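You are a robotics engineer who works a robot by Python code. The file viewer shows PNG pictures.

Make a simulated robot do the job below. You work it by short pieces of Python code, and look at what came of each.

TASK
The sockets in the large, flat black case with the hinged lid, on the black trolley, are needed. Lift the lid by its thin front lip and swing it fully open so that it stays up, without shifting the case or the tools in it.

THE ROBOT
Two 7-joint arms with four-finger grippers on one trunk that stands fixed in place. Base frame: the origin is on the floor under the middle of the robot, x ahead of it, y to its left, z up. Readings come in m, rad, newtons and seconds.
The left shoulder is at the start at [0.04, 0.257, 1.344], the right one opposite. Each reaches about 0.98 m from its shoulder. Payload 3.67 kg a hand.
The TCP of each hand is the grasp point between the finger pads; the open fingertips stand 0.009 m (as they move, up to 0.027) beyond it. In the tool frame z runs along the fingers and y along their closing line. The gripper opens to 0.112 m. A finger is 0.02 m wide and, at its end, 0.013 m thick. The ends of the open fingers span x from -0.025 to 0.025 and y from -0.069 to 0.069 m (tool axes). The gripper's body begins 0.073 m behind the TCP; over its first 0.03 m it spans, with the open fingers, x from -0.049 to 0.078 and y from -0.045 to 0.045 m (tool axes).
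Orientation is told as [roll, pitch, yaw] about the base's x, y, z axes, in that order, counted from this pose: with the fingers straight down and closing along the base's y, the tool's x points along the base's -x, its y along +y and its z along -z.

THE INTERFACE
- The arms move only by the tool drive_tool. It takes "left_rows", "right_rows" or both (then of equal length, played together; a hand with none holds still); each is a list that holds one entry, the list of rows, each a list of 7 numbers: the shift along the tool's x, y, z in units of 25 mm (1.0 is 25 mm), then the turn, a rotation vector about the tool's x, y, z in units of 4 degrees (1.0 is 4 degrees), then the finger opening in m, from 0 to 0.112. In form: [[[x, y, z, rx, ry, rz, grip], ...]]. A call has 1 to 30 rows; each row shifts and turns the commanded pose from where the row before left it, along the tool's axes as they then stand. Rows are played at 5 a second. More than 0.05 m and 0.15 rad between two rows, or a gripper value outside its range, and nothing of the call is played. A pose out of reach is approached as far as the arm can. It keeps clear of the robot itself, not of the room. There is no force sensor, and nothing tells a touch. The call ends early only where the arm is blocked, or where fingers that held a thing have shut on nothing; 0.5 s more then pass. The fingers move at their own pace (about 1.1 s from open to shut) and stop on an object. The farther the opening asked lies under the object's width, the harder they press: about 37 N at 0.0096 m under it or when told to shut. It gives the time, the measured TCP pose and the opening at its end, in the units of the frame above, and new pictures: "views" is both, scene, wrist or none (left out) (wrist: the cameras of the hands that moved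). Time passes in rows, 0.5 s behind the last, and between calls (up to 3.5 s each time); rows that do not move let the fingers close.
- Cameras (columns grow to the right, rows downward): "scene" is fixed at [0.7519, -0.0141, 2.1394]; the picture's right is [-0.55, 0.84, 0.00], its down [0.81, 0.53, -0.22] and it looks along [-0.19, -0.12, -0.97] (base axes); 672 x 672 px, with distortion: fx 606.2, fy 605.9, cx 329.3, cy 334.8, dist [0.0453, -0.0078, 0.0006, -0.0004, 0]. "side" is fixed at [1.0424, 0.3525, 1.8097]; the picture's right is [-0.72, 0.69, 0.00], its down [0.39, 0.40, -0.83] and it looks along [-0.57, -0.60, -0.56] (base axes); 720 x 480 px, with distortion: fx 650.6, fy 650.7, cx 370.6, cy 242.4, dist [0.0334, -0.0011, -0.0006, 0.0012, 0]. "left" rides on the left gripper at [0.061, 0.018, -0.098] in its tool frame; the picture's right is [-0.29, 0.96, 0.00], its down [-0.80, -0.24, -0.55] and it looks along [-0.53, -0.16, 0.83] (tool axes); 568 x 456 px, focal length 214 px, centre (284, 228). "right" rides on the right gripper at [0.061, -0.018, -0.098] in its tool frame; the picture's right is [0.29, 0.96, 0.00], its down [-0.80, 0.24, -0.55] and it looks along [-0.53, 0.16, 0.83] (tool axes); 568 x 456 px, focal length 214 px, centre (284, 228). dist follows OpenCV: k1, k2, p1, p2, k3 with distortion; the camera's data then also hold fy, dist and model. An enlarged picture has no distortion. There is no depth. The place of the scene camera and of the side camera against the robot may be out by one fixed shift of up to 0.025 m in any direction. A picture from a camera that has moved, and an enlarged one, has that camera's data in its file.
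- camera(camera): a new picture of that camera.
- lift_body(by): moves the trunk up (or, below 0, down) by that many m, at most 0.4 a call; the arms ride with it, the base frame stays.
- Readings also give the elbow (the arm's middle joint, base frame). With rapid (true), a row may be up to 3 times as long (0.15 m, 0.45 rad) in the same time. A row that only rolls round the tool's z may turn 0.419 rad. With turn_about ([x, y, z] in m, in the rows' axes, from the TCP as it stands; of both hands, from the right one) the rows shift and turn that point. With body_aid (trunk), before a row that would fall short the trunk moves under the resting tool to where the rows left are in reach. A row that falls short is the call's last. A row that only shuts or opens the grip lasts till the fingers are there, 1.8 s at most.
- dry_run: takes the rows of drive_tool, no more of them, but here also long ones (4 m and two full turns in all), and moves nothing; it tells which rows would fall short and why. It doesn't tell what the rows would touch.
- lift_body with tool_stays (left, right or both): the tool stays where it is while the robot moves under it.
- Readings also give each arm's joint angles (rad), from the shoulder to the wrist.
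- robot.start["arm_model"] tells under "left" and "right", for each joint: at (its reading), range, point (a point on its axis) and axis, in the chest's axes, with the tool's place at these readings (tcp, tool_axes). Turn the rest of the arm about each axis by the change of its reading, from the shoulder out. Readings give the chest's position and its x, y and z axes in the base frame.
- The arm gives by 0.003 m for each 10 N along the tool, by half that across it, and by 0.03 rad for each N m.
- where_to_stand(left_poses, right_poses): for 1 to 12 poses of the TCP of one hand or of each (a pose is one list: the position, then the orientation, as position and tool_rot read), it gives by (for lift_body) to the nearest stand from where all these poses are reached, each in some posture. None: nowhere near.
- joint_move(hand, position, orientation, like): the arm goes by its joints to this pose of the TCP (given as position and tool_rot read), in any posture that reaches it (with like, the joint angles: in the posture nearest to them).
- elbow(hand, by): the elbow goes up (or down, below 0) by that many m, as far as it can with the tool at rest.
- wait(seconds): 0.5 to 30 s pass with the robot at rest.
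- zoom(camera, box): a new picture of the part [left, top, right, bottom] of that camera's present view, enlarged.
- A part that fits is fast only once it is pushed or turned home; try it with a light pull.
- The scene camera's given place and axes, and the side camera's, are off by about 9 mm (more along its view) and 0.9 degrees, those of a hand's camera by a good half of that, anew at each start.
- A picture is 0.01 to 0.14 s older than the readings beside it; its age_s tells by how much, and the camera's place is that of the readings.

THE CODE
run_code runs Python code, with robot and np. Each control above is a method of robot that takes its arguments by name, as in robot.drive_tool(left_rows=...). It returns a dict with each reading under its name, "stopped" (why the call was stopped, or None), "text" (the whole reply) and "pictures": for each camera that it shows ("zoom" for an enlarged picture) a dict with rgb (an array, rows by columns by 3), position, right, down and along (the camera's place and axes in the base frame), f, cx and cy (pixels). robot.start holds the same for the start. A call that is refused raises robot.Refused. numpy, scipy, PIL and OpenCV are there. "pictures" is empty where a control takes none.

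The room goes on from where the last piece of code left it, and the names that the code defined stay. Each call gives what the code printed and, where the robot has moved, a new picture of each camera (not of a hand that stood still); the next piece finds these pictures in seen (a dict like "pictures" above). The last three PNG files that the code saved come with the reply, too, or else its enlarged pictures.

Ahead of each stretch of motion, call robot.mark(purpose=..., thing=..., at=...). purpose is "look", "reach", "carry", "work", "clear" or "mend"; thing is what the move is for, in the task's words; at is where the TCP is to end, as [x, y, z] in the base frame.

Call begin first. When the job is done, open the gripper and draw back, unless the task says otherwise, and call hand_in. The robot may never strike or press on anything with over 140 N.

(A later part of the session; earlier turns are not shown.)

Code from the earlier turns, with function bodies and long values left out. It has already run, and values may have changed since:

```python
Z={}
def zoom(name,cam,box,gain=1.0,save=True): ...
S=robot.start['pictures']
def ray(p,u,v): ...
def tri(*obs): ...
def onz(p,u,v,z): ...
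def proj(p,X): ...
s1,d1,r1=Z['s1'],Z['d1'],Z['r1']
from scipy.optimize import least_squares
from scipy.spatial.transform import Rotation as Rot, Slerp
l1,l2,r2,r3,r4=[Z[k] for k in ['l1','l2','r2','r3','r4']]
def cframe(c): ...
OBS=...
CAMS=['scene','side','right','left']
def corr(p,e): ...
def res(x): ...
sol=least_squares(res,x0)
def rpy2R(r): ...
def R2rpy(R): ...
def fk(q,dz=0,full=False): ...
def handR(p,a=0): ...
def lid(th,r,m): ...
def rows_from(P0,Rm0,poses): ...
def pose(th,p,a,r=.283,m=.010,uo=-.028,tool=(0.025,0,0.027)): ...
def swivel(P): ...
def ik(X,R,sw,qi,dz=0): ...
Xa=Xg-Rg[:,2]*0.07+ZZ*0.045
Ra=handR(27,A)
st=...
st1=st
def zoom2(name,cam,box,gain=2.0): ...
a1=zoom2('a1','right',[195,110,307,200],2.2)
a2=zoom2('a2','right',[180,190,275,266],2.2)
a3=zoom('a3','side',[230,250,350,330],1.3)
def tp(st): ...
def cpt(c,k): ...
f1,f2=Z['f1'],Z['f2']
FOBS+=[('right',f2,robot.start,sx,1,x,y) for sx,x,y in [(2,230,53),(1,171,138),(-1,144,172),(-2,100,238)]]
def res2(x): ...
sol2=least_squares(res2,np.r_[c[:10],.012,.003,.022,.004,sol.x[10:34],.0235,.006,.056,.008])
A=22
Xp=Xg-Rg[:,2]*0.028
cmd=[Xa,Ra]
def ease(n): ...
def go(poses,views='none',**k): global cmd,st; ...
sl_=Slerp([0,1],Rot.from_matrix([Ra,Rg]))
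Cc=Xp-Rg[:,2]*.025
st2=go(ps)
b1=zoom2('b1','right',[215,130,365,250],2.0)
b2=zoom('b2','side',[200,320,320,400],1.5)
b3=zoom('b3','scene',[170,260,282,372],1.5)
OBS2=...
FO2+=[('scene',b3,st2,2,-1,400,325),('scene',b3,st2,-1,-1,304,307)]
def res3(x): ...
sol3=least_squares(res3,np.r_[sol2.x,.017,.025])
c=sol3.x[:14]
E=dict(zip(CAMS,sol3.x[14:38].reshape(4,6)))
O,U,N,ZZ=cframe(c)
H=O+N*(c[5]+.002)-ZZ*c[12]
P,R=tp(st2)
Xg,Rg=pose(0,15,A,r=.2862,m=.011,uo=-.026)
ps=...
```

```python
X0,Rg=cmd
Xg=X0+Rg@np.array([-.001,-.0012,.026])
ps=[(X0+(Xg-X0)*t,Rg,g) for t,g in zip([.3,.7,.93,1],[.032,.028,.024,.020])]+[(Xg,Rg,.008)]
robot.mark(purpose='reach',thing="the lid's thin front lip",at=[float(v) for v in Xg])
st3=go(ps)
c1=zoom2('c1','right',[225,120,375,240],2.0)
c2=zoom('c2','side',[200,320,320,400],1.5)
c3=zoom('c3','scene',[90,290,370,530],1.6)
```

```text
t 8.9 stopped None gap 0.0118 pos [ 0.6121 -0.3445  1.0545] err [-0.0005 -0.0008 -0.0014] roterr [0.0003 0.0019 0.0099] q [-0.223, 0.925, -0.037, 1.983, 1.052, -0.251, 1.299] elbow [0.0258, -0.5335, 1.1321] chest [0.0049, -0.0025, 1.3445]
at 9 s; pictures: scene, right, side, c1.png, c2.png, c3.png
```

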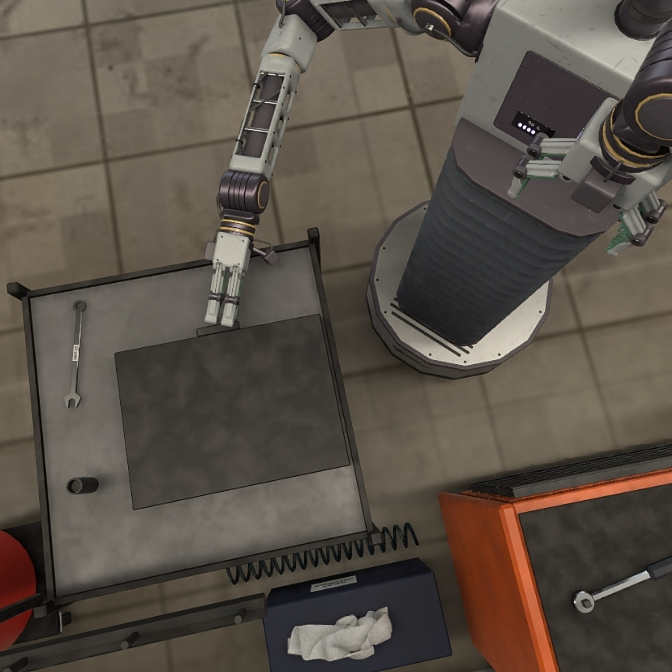

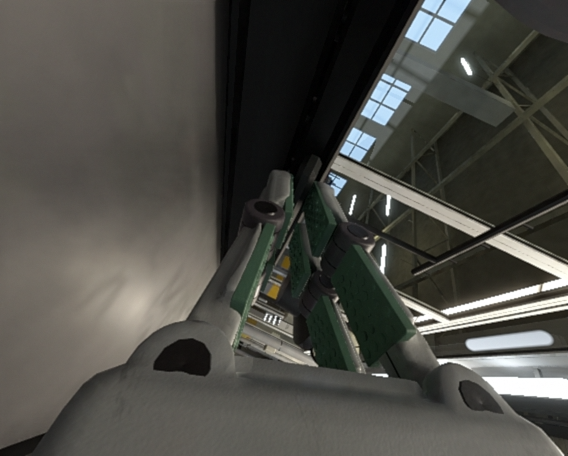

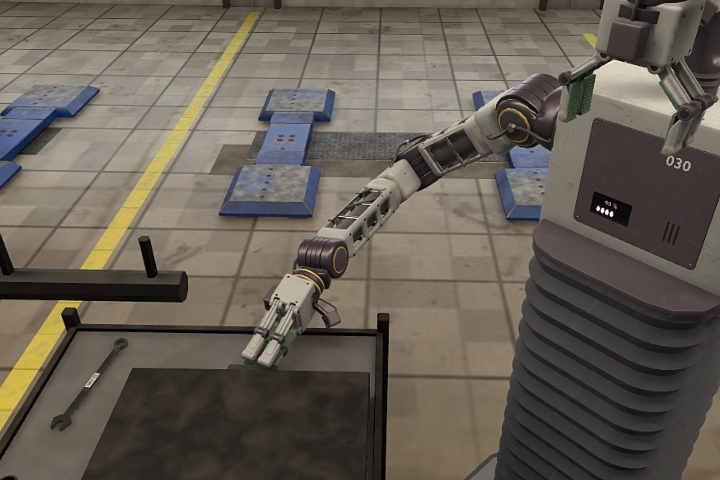

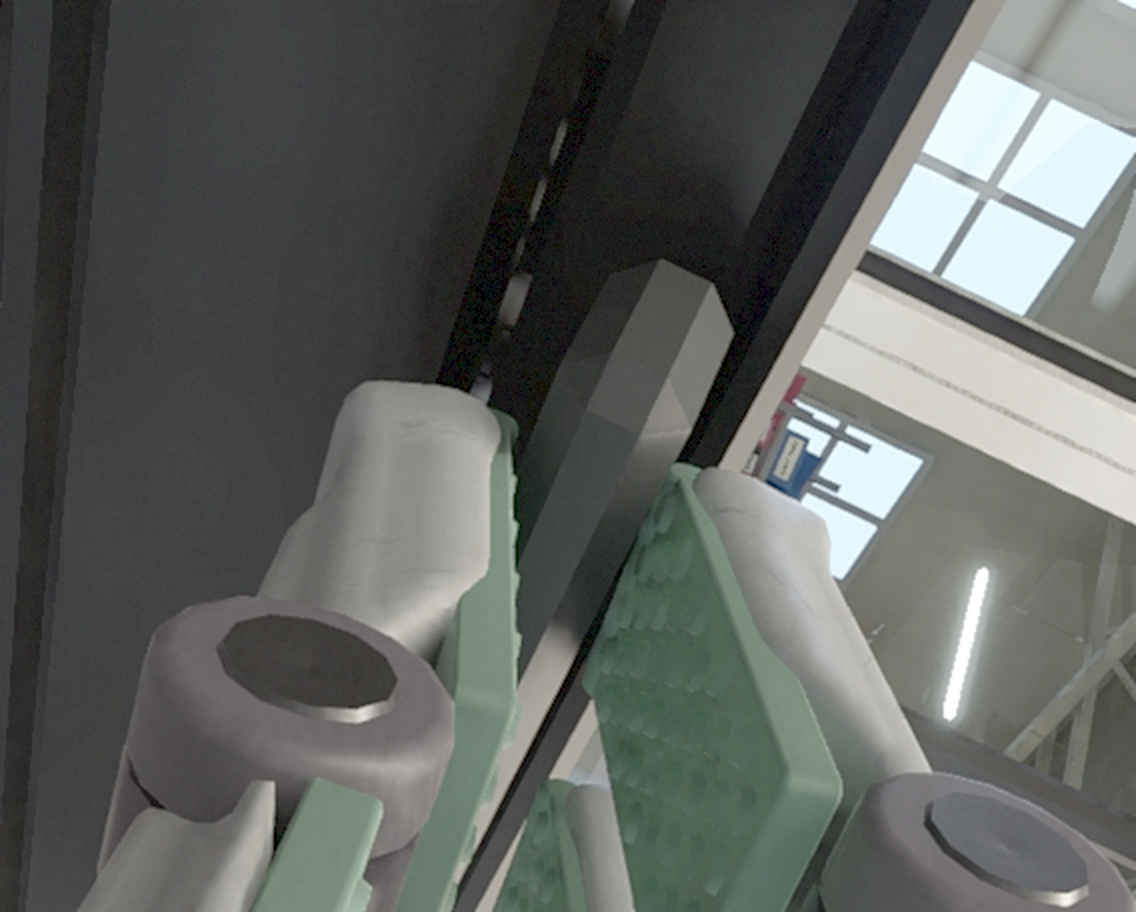

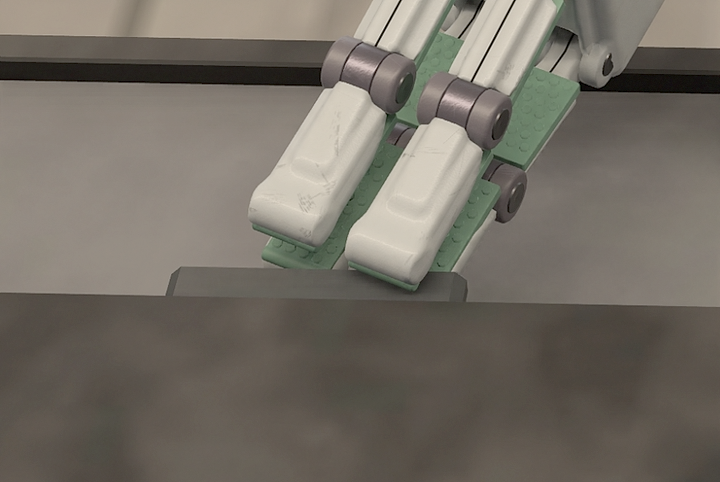

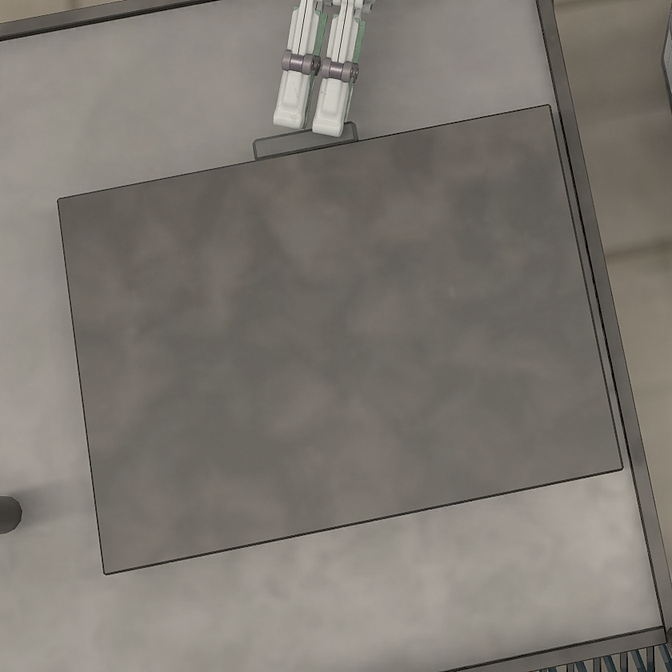

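```python
TP=np.array([.022,0,.022])
Q=cmd[0]+cmd[1]@TP;r0,m0,u0=-(Q-H)@N,(Q-H)@ZZ,(Q-H)@U;print(r0,m0,u0,H)
ths=[1,3,6,10,14,18,22,25,27,28]
ps=[(*pose(th,15+13*(th/28)**1.6,A,r=r0,m=m0,uo=u0,tool=TP),.008) for th in ths]
print(robot.dry_run(right_rows=[rows_from(*cmd,ps)])['text'])
robot.mark(purpose='work',thing="the case's lid",at=[float(v) for v in ps[-1][0]])
st4=go(ps)
e1=zoom2('e1','right',[225,120,375,240],2.0)
e2=zoom2('e2','left',[218,180,313,256],2.2)
e3=zoom('e3','scene',[70,290,370,530],1.6)
```

```text
0.29184248577048183 0.01090629870070492 -0.02453423395981889 [ 0.8462 -0.1253  1.0376]
every row is in reach
t 11.4 stopped None gap 0.01 pos [ 0.6415 -0.3143  1.1969] err [-0.0005 -0.0002 -0.0007] roterr [ 0.001  -0.0003  0.0021] q [0.204, 0.979, -0.094, 2.101, 0.909, -0.859, 1.581] elbow [0.1129, -0.5476, 1.1569] chest [0.0067, -0.002, 1.3422]
at 11 s; pictures: scene, right, side, e1.png, e2.png, e3.png
```

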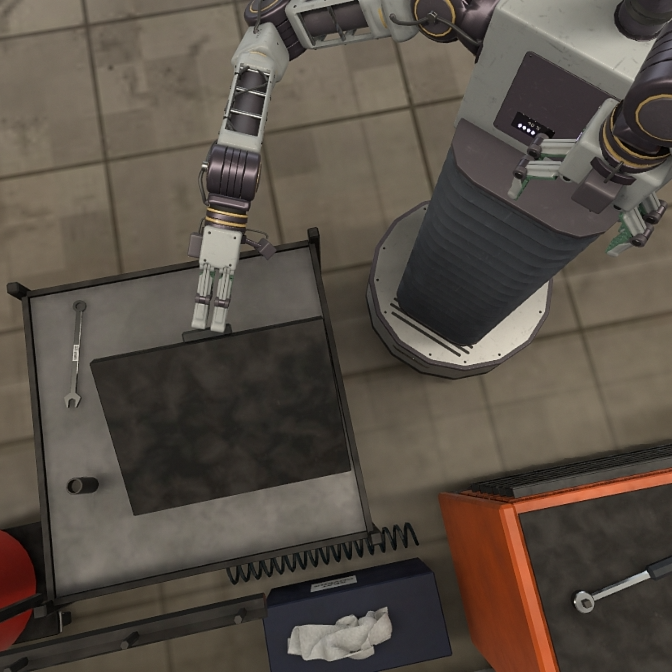

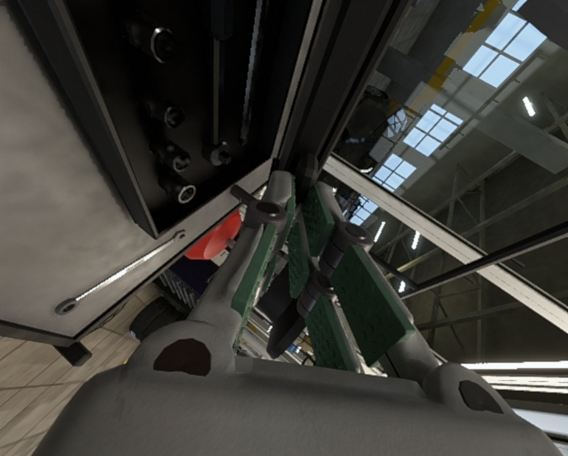

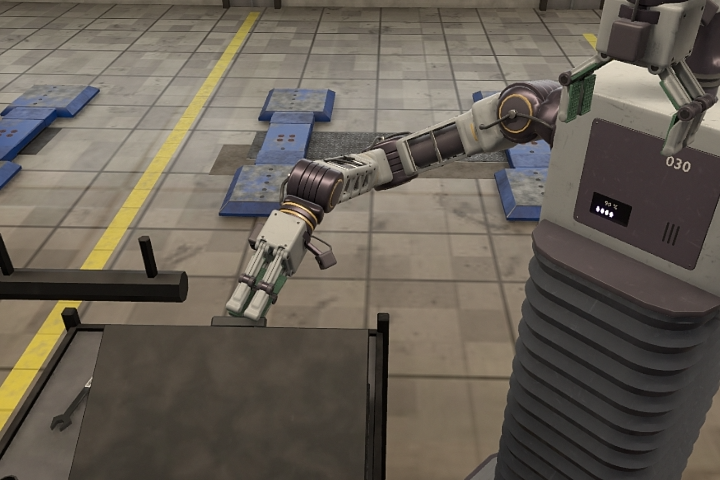

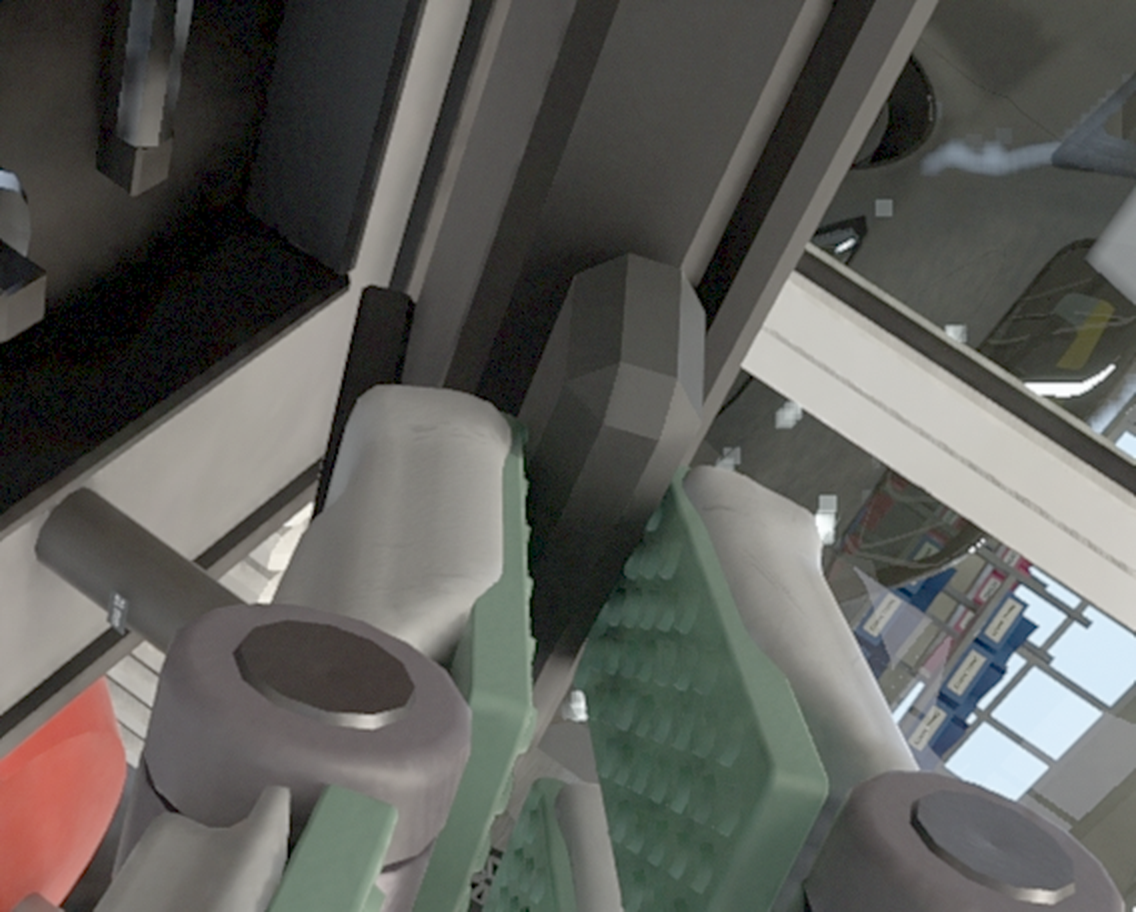

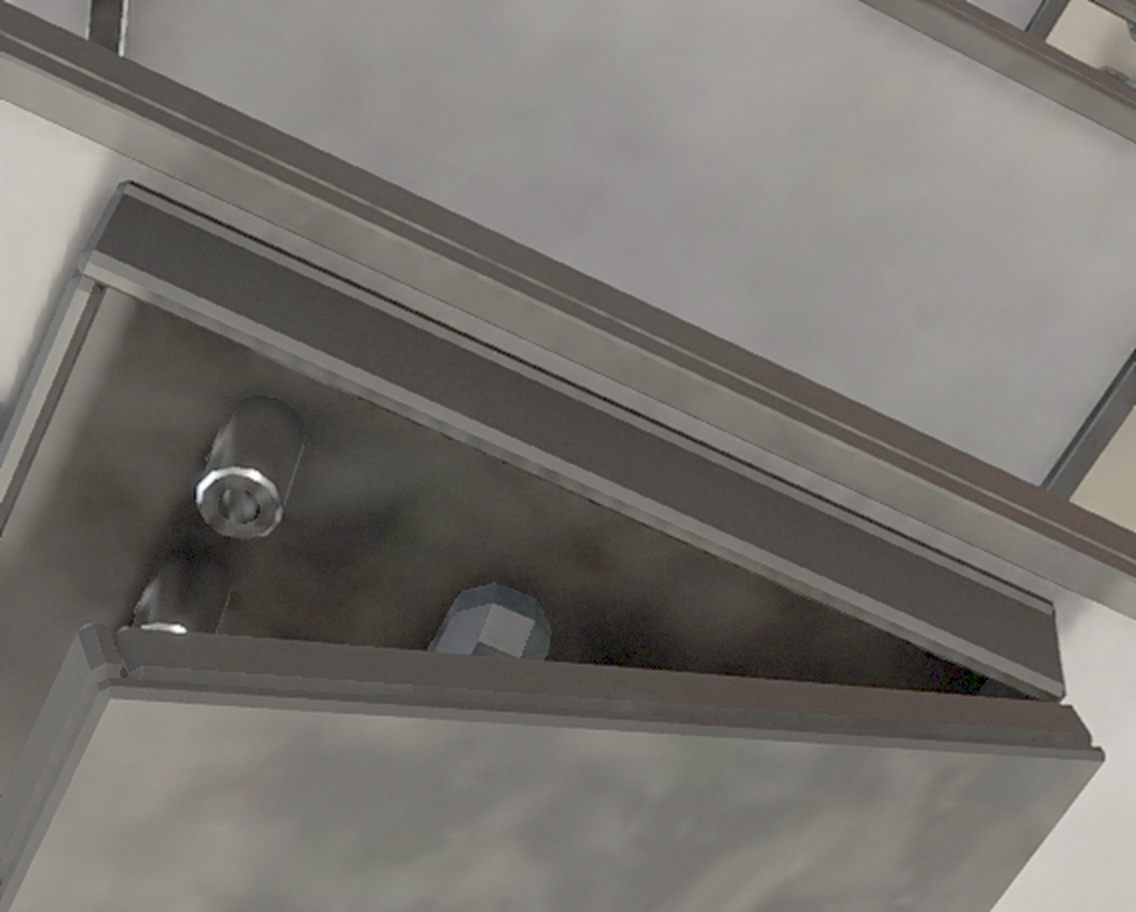

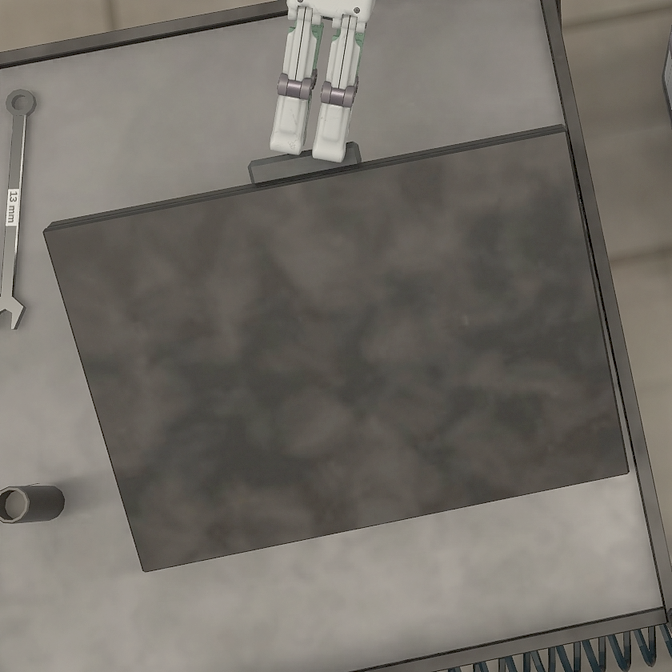

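```python
def lpt(k,th,dh=(0,0)):
    Hh=H+N*dh[0]+ZZ*dh[1];X=cpt(c,k)-Hh;t=np.radians(th);r,m,u=-X@N,X@ZZ,X@U
    return Hh+u*U+r*(-np.cos(t)*N+np.sin(t)*ZZ)+m*(np.sin(t)*N+np.cos(t)*ZZ)
base={('scene','FL'):(s1,59,200),('scene','FR'):(s1,549,106),('scene','BL'):(s1,105.5,573),('scene','BR'):(s1,622,468),('left','FR'):(l2,35.5,151),('left','BR'):(l2,537,372),('side','FL'):(d1,152.5,224),('side','FR'):(d1,653,235)}
def lres(obs,th,dh):
    r=[]
    for cam,p,k,a,b in obs:
        e=(proj(corr(p,E[cam]),lpt(k,th,dh))-[a,b])/p['f']
        if (cam,k) in base:
            p0,a0,b0=base[cam,k];e=e-(proj(corr(p0,E[cam]),cpt(c,k))-[a0,b0])/p0['f']
        r+=list(e/(.001 if cam in('scene','side') else .002))
    return r
ob1=[('scene',e3,'FL',45,233),('scene',e3,'FR',565,132),('scene',e3,'BL',144,571),('scene',e3,'BR',628,472),('left',e2,'FR',54,349.5),('left',e2,'BR',551,380.5)]
s=least_squares(lambda x:lres(ob1,x[0],x[1:]),[28,0,0]);print(s.x,s.fun.round(1))
zoom2('e4','right',[100,0,340,250],2.4)
```

```text
[28.1784 -0.0023  0.0013] [ 0.2 -1.6  0.8 -1.   1.1 -0.5 -0.2  0.   2.1  0.3  0.9  0.3]
at 11 s; pictures: e4.png
```

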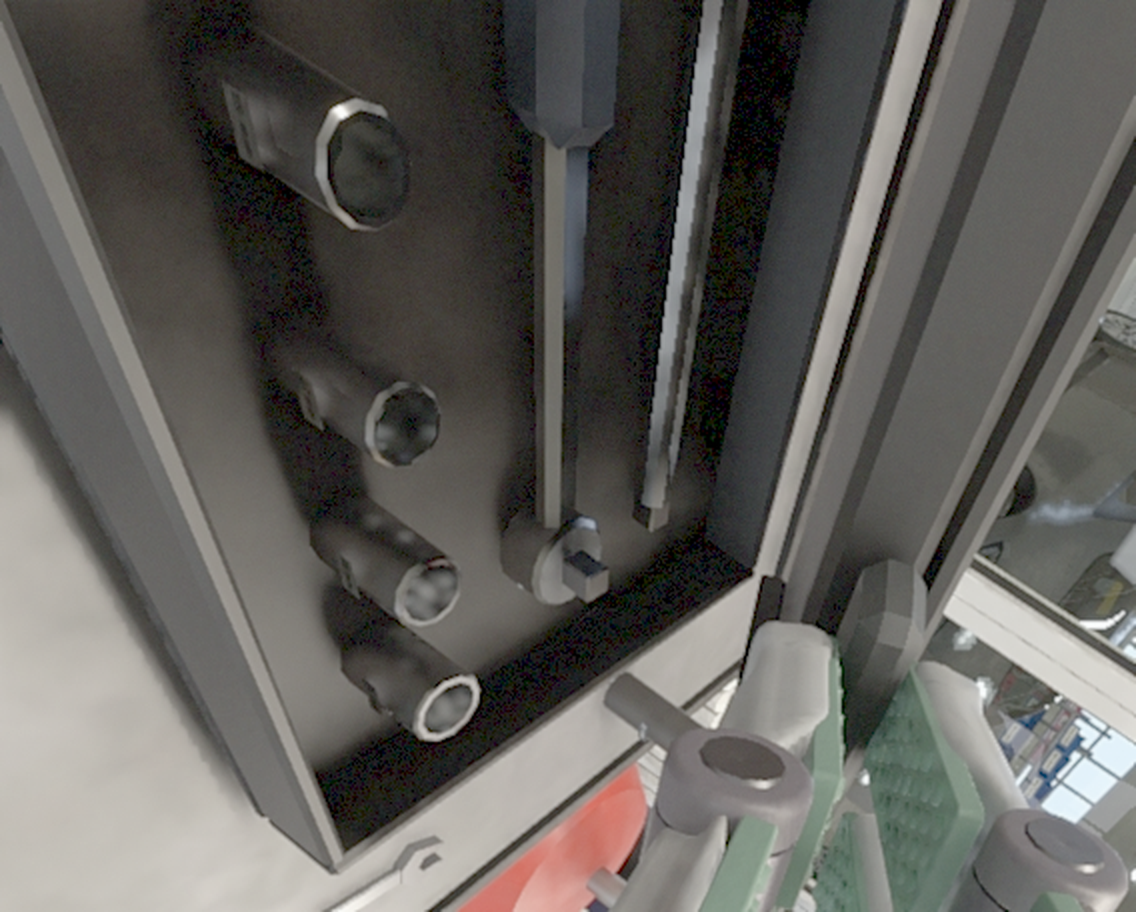

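```python
def pitch(th): return float(np.interp(th,[28,45,55,65,75,85,95],[28,45,53.5,60,64,66,66]))
ths=[29.5,32.5,36.5,41,45.5,50,54.5,58.5,62,64,65]
ps=[(*pose(th,pitch(th),A,r=r0,m=m0,uo=u0,tool=TP),.008) for th in ths]
d=robot.dry_run(right_rows=[rows_from(*cmd,ps)]);print(d['text'])
assert 'every row' in d['text']
robot.mark(purpose='work',thing="the case's lid",at=[float(v) for v in ps[-1][0]])
st5=go(ps)
g1=zoom2('g1','right',[225,120,375,240],2.0)
g2=zoom2('g2','left',[205,180,335,284],2.2)
g3=zoom('g3','scene',[70,290,370,530],1.6)
```

```text
every row is in reach
t 13.9 stopped None gap 0.0106 pos [ 0.749  -0.2079  1.3331] err [ 0.0015 -0.0005  0.0016] roterr [ 0.0045 -0.0026 -0.0065] q [1.262, 0.497, -0.67, 1.497, 0.792, -1.703, 1.449] elbow [0.3513, -0.4027, 1.2694] chest [0.0074, -0.0018, 1.343]
at 14 s; pictures: scene, right, side, g1.png, g2.png, g3.png
```

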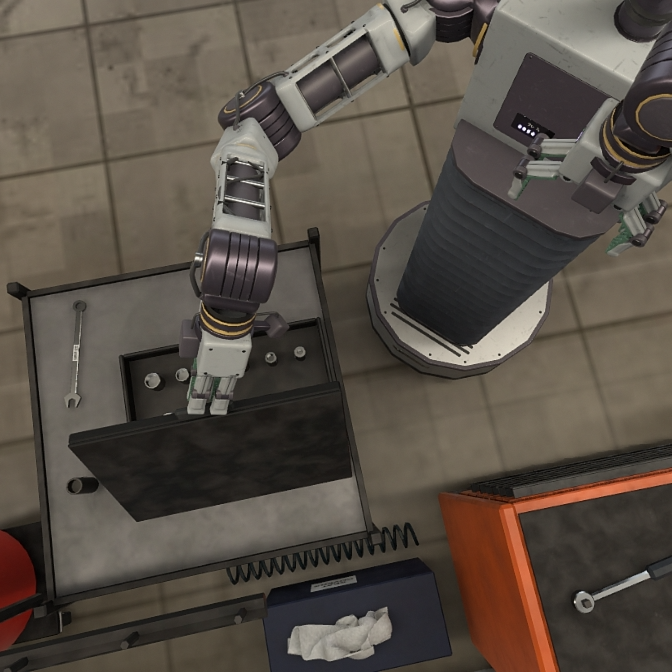

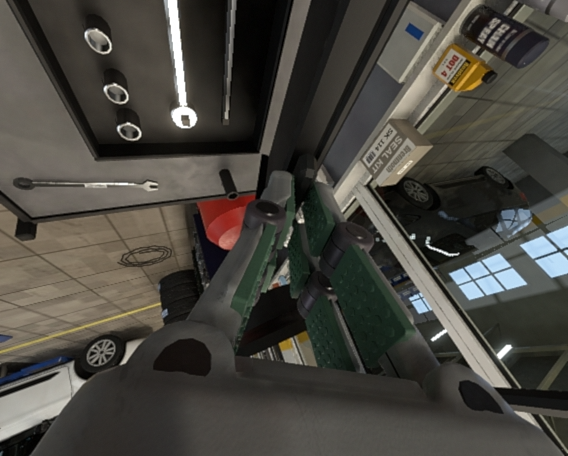

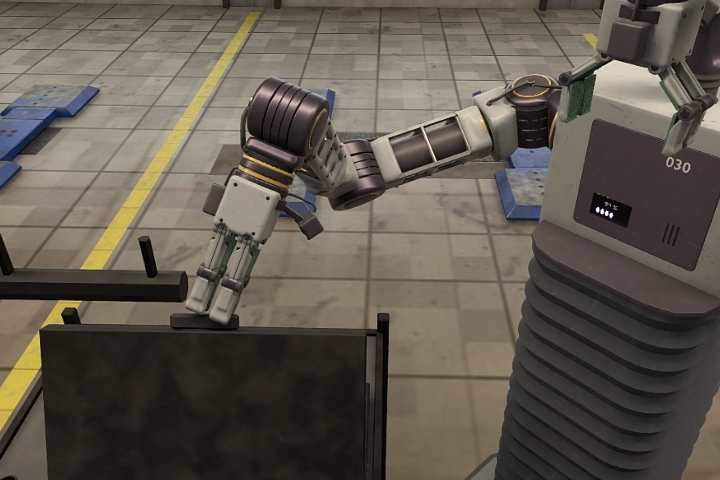

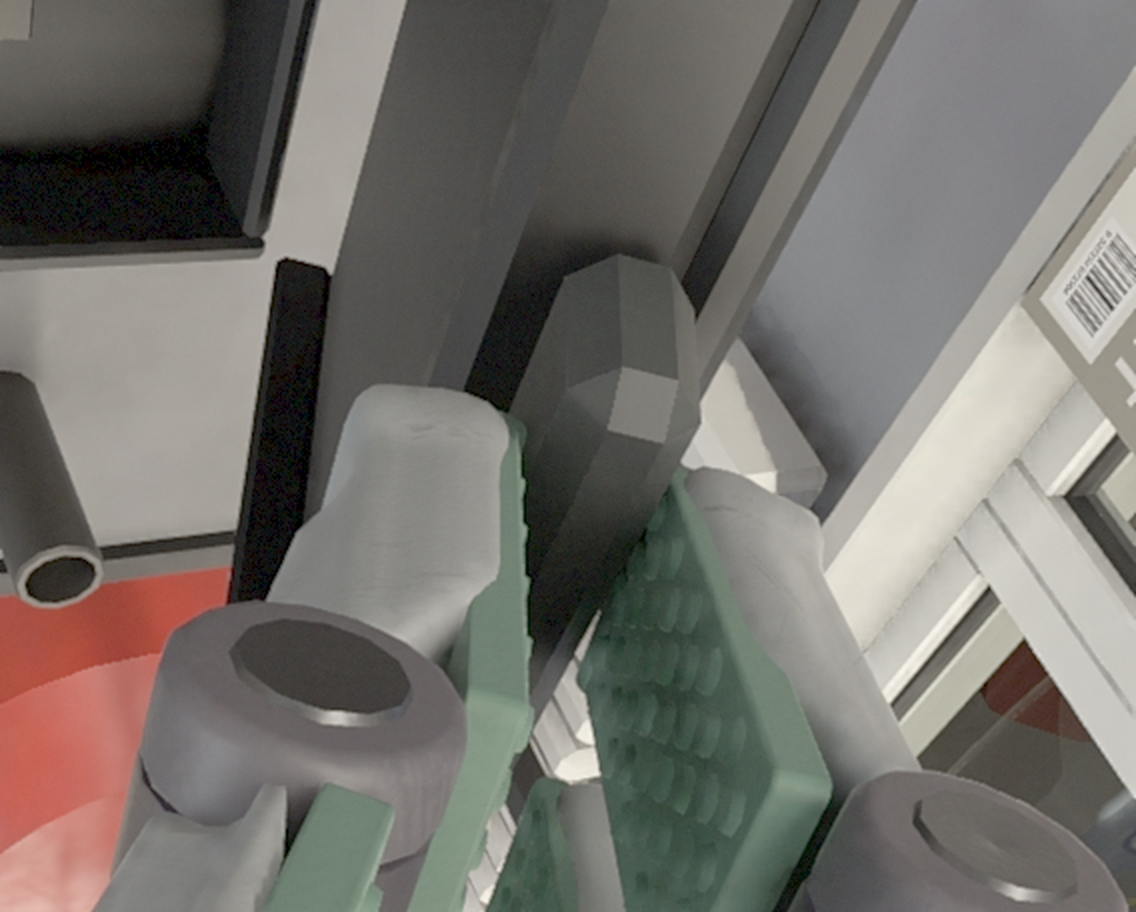

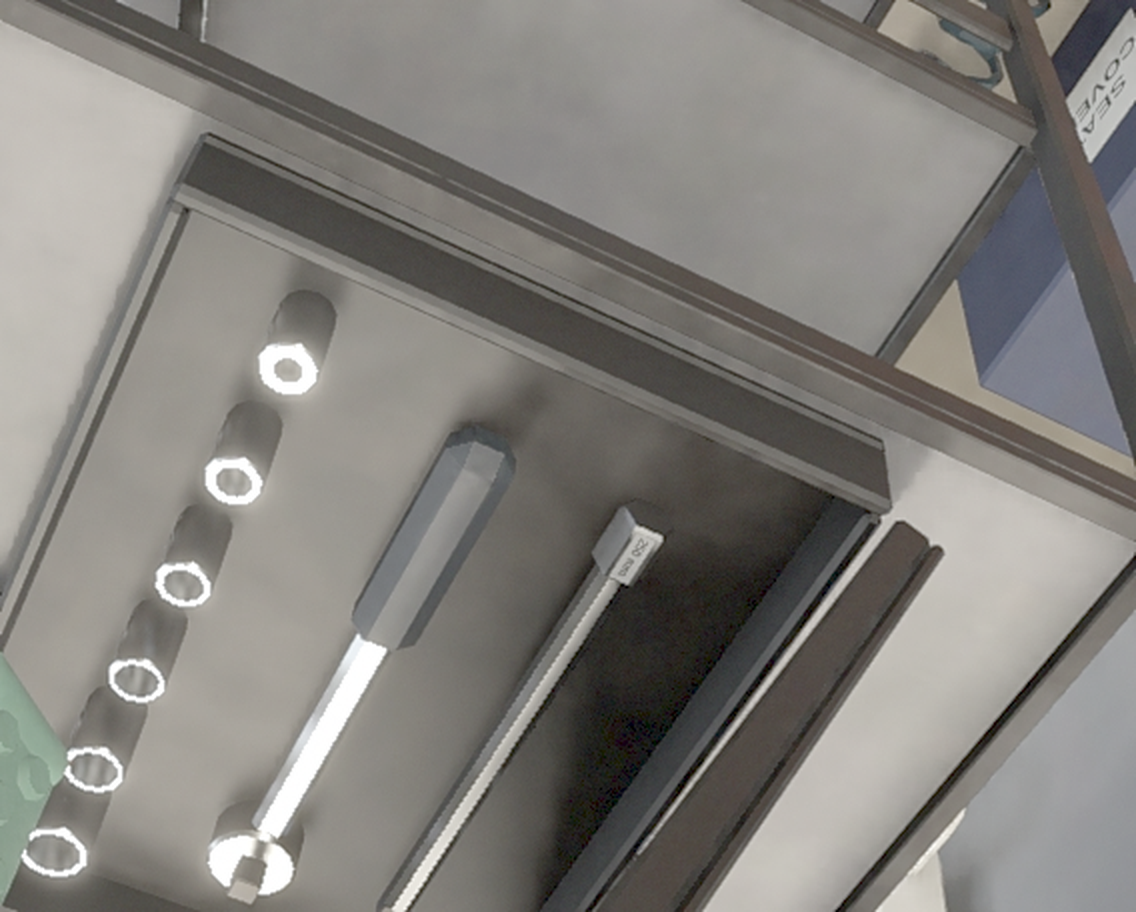

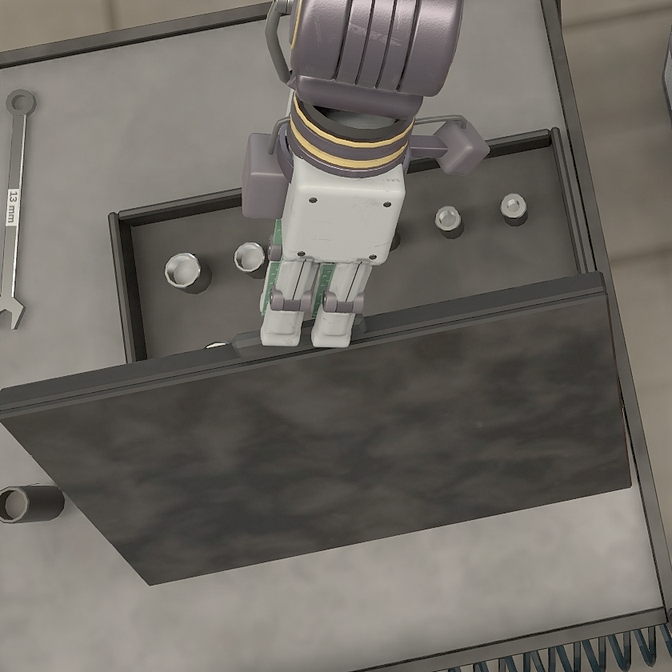

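```python
ob2=[('scene',g3,'FR',606,294),('scene',g3,'BL',149,585),('scene',g3,'BR',631,486),('left',g2,'BR',471.5,277.5),('side',S['side'],'FL',40.5,333),('side',S['side'],'FR',365,336.5)]
s=least_squares(lambda x:lres(ob2,x[0],x[1:]),[65,0,0]);print(s.x,s.fun.round(1))
for k,(p0,a0,b0),(p,a,b) in [('FRb',(l2,65.5,90),(g2,103,66.5)),('BRb',(l2,526.5,299),(g2,440.5,219.5))]:
    z=cpt(c,k)[2];print(k,onz(corr(p,E['left']),a,b,z)-onz(corr(p0,E['left']),a0,b0,z))
P,R=tp(st5)
for k,xy in [('lipRf',(666,443)),('lipRg',(608,430))]:
    print(k,2*proj(corr(g1,E['right']),lpt(k,65.1)),xy,R.T@(lpt(k,65.1)-P))
g4=zoom('g4','side',[20,220,400,473],1.6)
g5=zoom('g5','side',[150,275,270,355],1.8)
g6=zoom2('g6','left',[150,170,370,346],2.2)
```

```text
[64.5946 -0.0027 -0.002 ] [ 1.1  0.8  2.2 -0.2 -0.6  0.7  0.7 -1.5  0.5 -2.8  0.6  1.3]
FRb [-0.0023 -0.0001  0.    ]
BRb [-0.0028 -0.0007  0.    ]
lipRf [658.2054 450.8482] (666, 443) [0.0325 0.0019 0.0113]
lipRg [602.482 437.42 ] (608, 430) [ 0.0324 -0.0021  0.011 ]
at 14 s; pictures: g4.png, g5.png, g6.png
```

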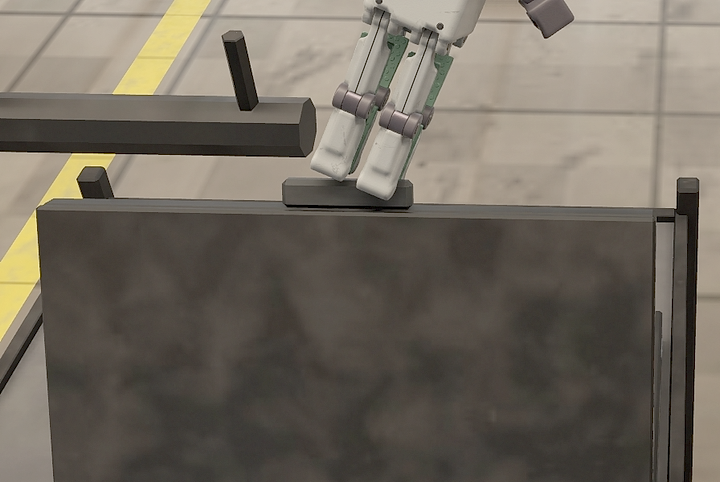

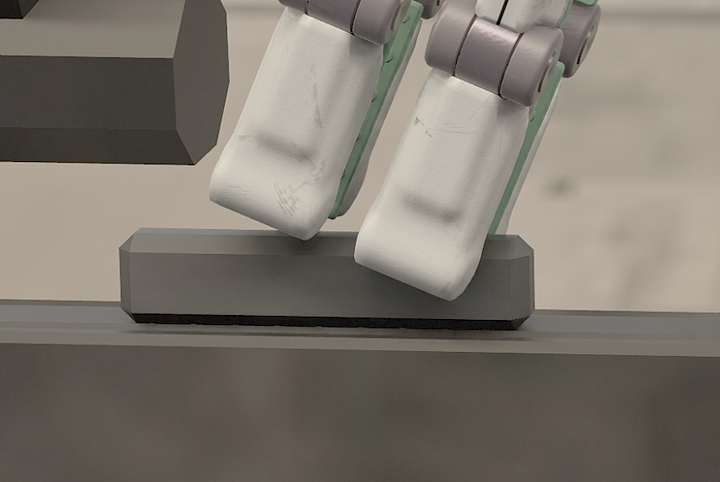

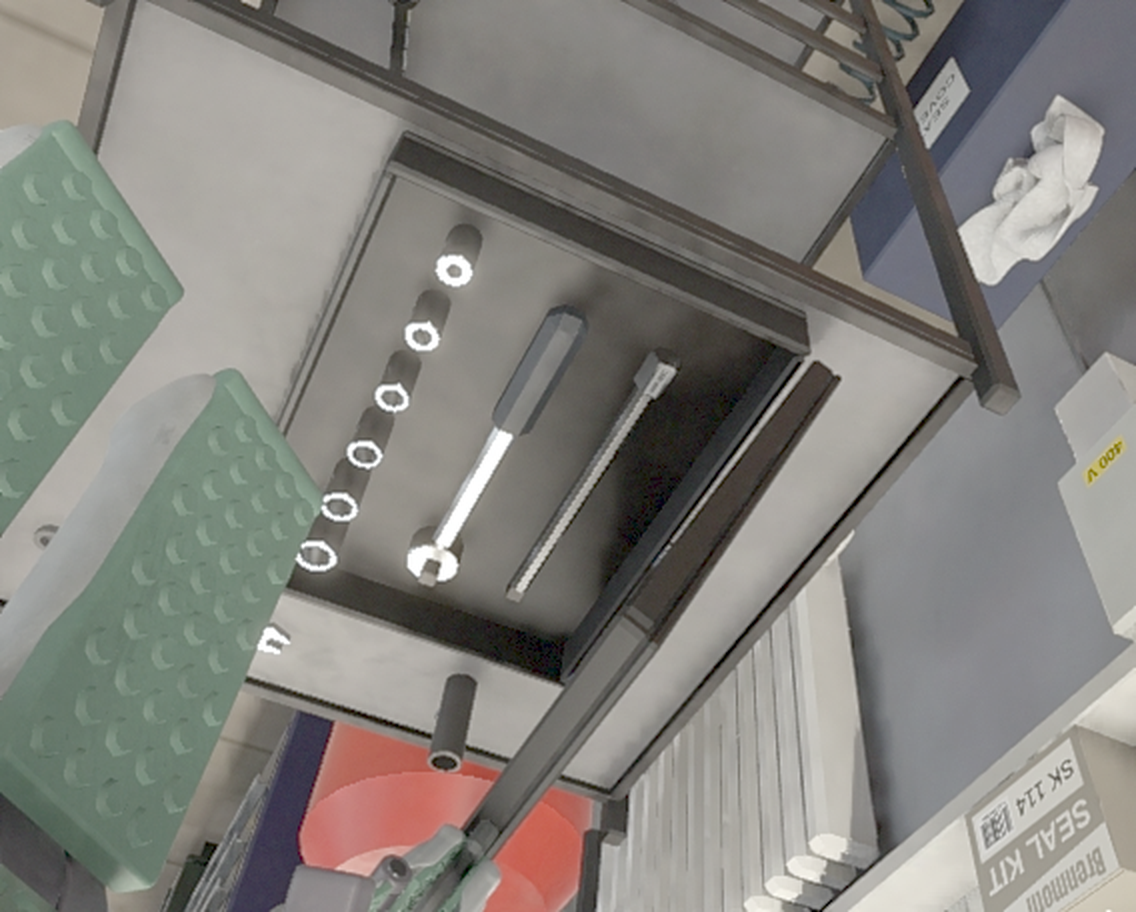

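```python
def pitch(th): return float(np.interp(th,[65,75,85,93],[60,64,65.5,65.5]))
ths=[66.5,69.5,73.5,77.5,81.5,85,88,90.3,91.7,92.4]
ps=[(*pose(th,pitch(th),A,r=r0,m=m0,uo=u0,tool=TP),.008) for th in ths]
ps.append((ps[-1][0],ps[-1][1],.021))
d=robot.dry_run(right_rows=[rows_from(*cmd,ps)]);print(d['text'])
assert 'every row' in d['text']
robot.mark(purpose='work',thing="the case's lid",at=[float(v) for v in ps[-1][0]])
st6=go(ps)
h1=zoom2('h1','right',[225,120,375,240],2.0)
h2=zoom2('h2','left',[190,180,390,340],2.2)
h3=zoom('h3','scene',[60,300,400,600],1.6)
```

```text
every row is in reach
t 17.1 stopped None gap 0.0204 pos [ 0.8469 -0.1094  1.355 ] err [ 0.0016 -0.0008  0.0003] roterr [-0.0018 -0.0027  0.0028] q [1.58, 0.077, -0.787, 0.742, 0.684, -1.557, 1.304] elbow [0.3946, -0.2607, 1.3715] chest [0.007, 0.0007, 1.3435]
at 17 s; pictures: scene, right, side, h1.png, h2.png, h3.png
```

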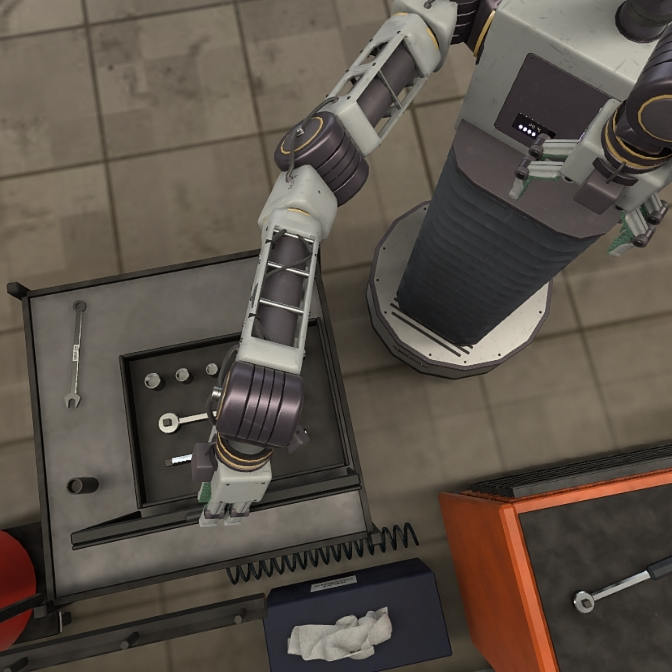

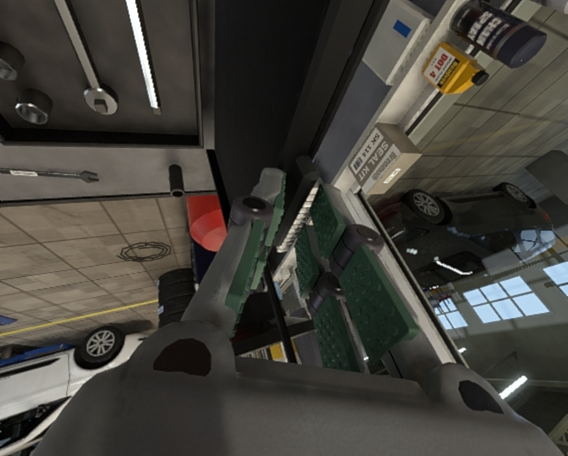

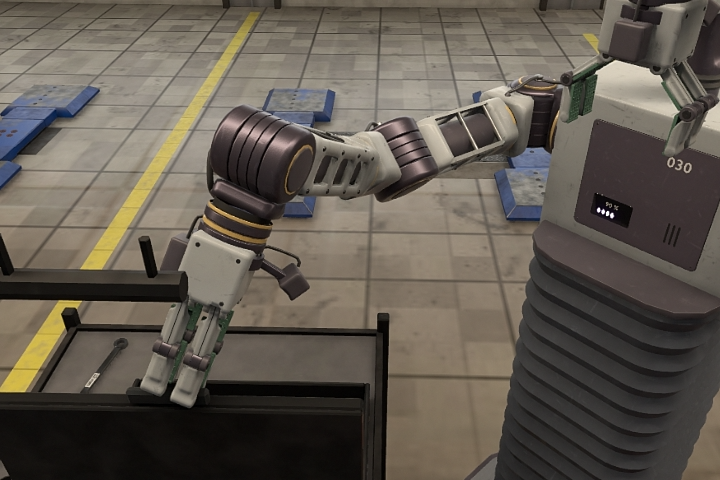

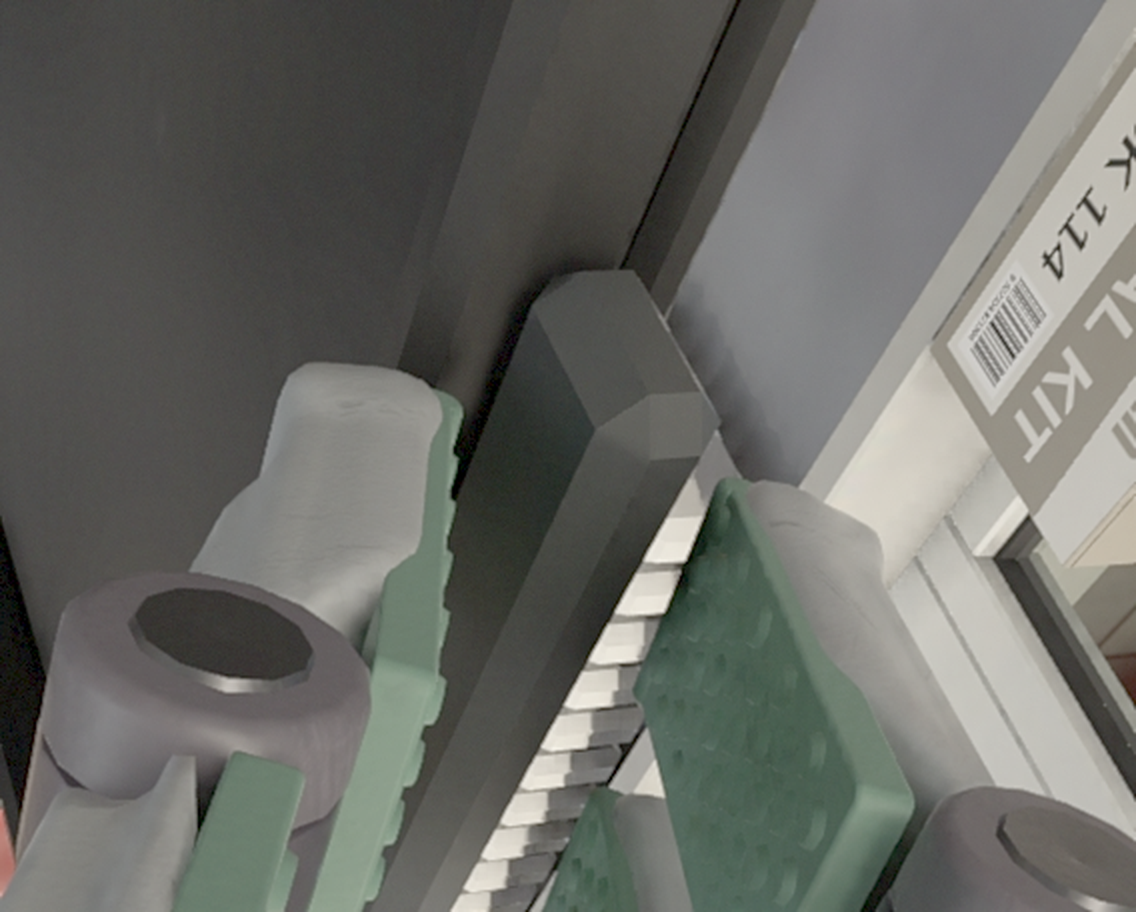

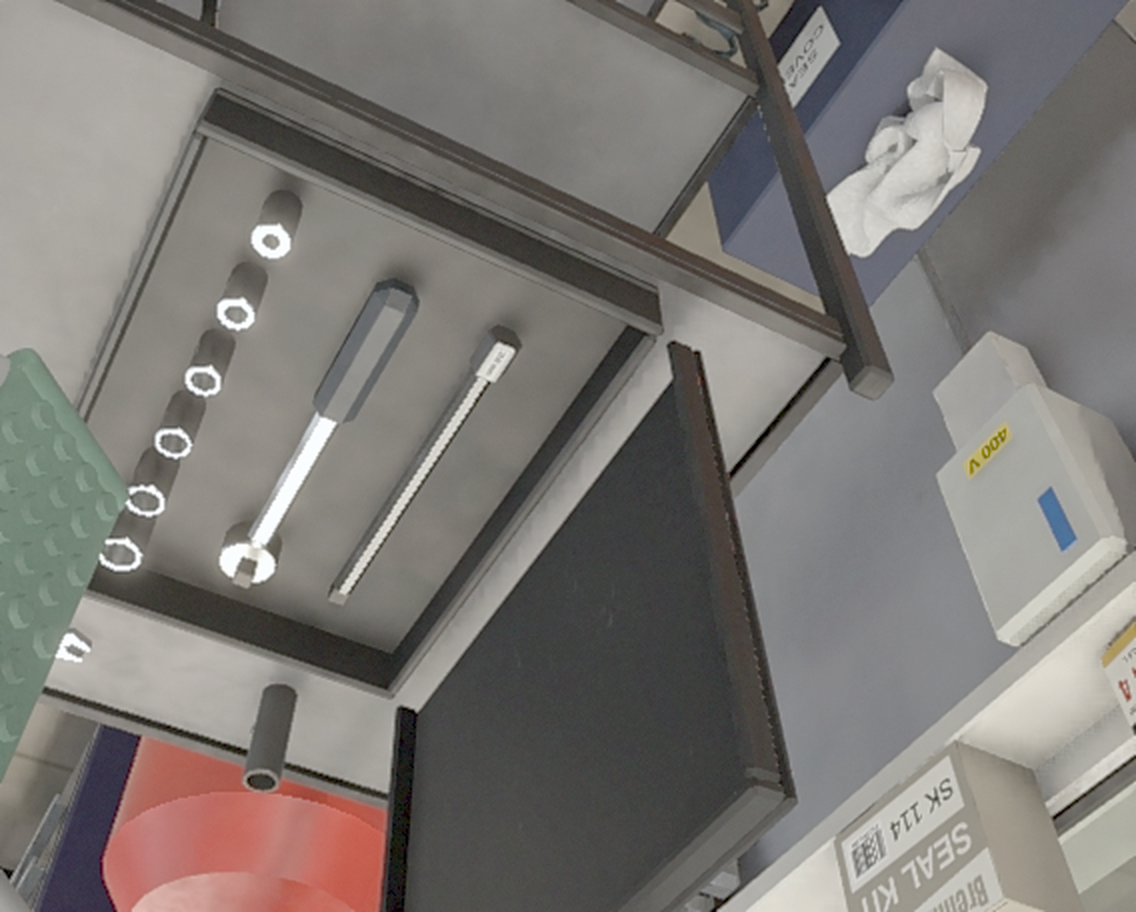

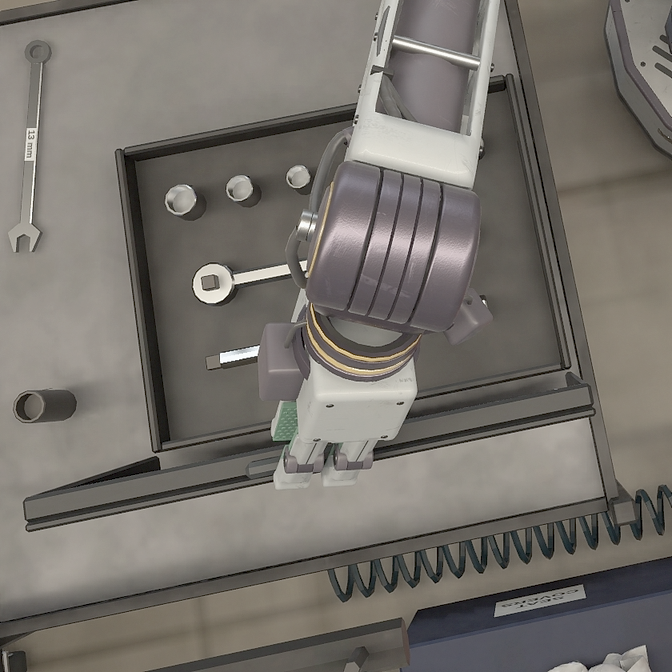

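```python
ob3=[('scene',h3,'FL',28,531),('scene',h3,'FR',593,416),('left',h2,'FR',398,401),('left',h2,'BR',349.5,176)]
s=least_squares(lambda x:lres(ob3,x[0],x[1:]),[92,0,0]);print(s.x,s.fun.round(1))
s=least_squares(lambda x:lres(ob1,x[0],x[3:])+lres(ob2,x[1],x[3:])+lres(ob3,x[2],x[3:]),[28,65,92,0,0]);print(s.x,s.fun.round(1))
def lco(k): X=cpt(c,k)-H;return np.array([-X@N,X@ZZ,X@U])
LIP={k:lco(k) for k in ['lipRf','lipRg','lipR','lipRk']}
LIP['bot']=LIP['lipR']-[0,c[10],0];LIP['botk']=LIP['lipRk']-[0,c[10],0];print(LIP)
def nomcam(p,s):
    P,R=tp(s);q=dict(p);Pa,Ra_=tp(st2)
    q['position']=P+R@Ra_.T@(b1['position']-Pa)
    for k in ['right','down','along']: q[k]=R@Ra_.T@b1[k]
    return corr(q,E['right'])
def lipfit(p,s,obs,th0):
    cam=nomcam(p,s);P,R=tp(s)
    f=lambda x,k:lid(x[0],LIP[k][0]+x[1],LIP[k][1])+U*(LIP[k][2]+x[2])
    so=least_squares(lambda x:np.r_[np.concatenate([2*proj(cam,f(x,k))-xy for k,xy in obs.items()])/3,x[2]/.001],[th0,0,0]);x=so.x
    print('fit',x,so.fun.round(1))
    for nm,(r,m) in {'top corner':(LIP['lipRf'][0],LIP['lipR'][1]),'bottom corner':(LIP['lipRf'][0],LIP['bot'][1]),'wall outer':(.2809,0),'wall inner':(.273,0)}.items():
        print(nm,R.T@(lid(x[0],r+x[1],m)+U*(-.028)-P))
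    return x
lipfit(c1,st3,{'lipRf':(640,434),'lipRg':(586,411),'lipR':(692,430),'lipRk':(734,334)},0)
lipfit(g1,st5,{'lipRf':(666,443),'lipRg':(608,430),'bot':(567,391)},65)
x6=lipfit(h1,st6,{'lipRf':(701,457),'lipRg':(651,460),'lipR':(720,428),'bot':(596,429),'botk':(533,315)},92)
h4=zoom('h4','side',[110,340,230,420],2.0)
```

```text
[92.9676  0.002   0.004 ] [-0.4  1.1  3.4 -1.3 -0.5 -1.  -0.5  1.2]
[27.8407 64.9962 92.6302  0.0006  0.0002] [ 0.2 -1.6  0.8 -1.   0.8  0.3  0.   0.7  2.1  0.1  1.5  1.   1.6  2.
  1.   0.  -0.4  0.7  1.   0.3 -2.3 -6.2  0.6 -2.1  2.3  1.1  3.2 -0.7
 -0.9 -5.8  0.5 -0.5]
{'lipRf': array([ 0.299 ,  0.0128, -0.0369]), 'lipRg': array([ 0.299 ,  0.0088, -0.0369]), 'lipR': array([ 0.2961,  0.0157, -0.0369]), 'lipRk': array([ 0.2842,  0.0157, -0.0369]), 'bot': array([ 0.2961,  0.0058, -0.0369]), 'botk': array([ 0.2842,  0.0058, -0.0369])}
fit [-0.1858  0.0014  0.0002] [-0.1  0.7  0.  -0.4 -0.3 -0.1  0.4 -0.1  0.2]
top corner [0.0221 0.0028 0.0125]
bottom corner [ 0.023  -0.0067  0.0149]
wall outer [ 0.0302 -0.0077  0.0325]
wall inner [ 0.0331 -0.0056  0.0396]
fit [64.9447  0.0035  0.0002] [-0.   0.5  0.3  0.2 -0.3 -0.7  0.2]
top corner [0.0231 0.0042 0.0116]
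bottom corner [ 0.0228 -0.0056  0.0109]
wall outer [ 0.0295 -0.0129  0.0272]
wall inner [ 0.0324 -0.0135  0.0344]
fit [92.1958  0.0025  0.0019] [ 0.2  0.8 -0.   1.1  0.2 -1.1 -0.1  1.3 -0.2 -2.4  1.9]
top corner [0.0242 0.007  0.0136]
bottom corner [ 0.0225 -0.0018  0.0094]
wall outer [ 0.0276 -0.0152  0.022 ]
wall inner [ 0.0303 -0.0187  0.0285]
at 17 s; pictures: h4.png
```

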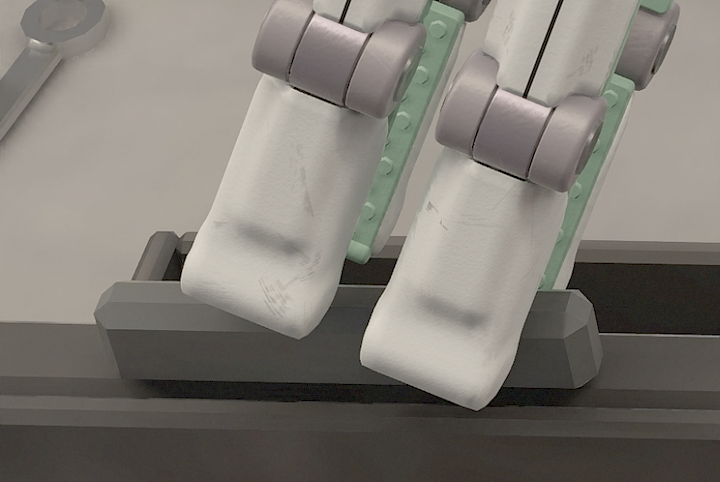

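```python
i1=zoom2('i1','right',[225,120,375,240],2.0)
i2=zoom2('i2','right',[245,135,340,211],2.6)
print(proj(S['left'],cmd[0]))
i3=zoom2('i3','left',[245,310,340,386],2.6)
```

```text
[280.7437 367.9113]
at 17 s; pictures: i1.png, i2.png, i3.png
```

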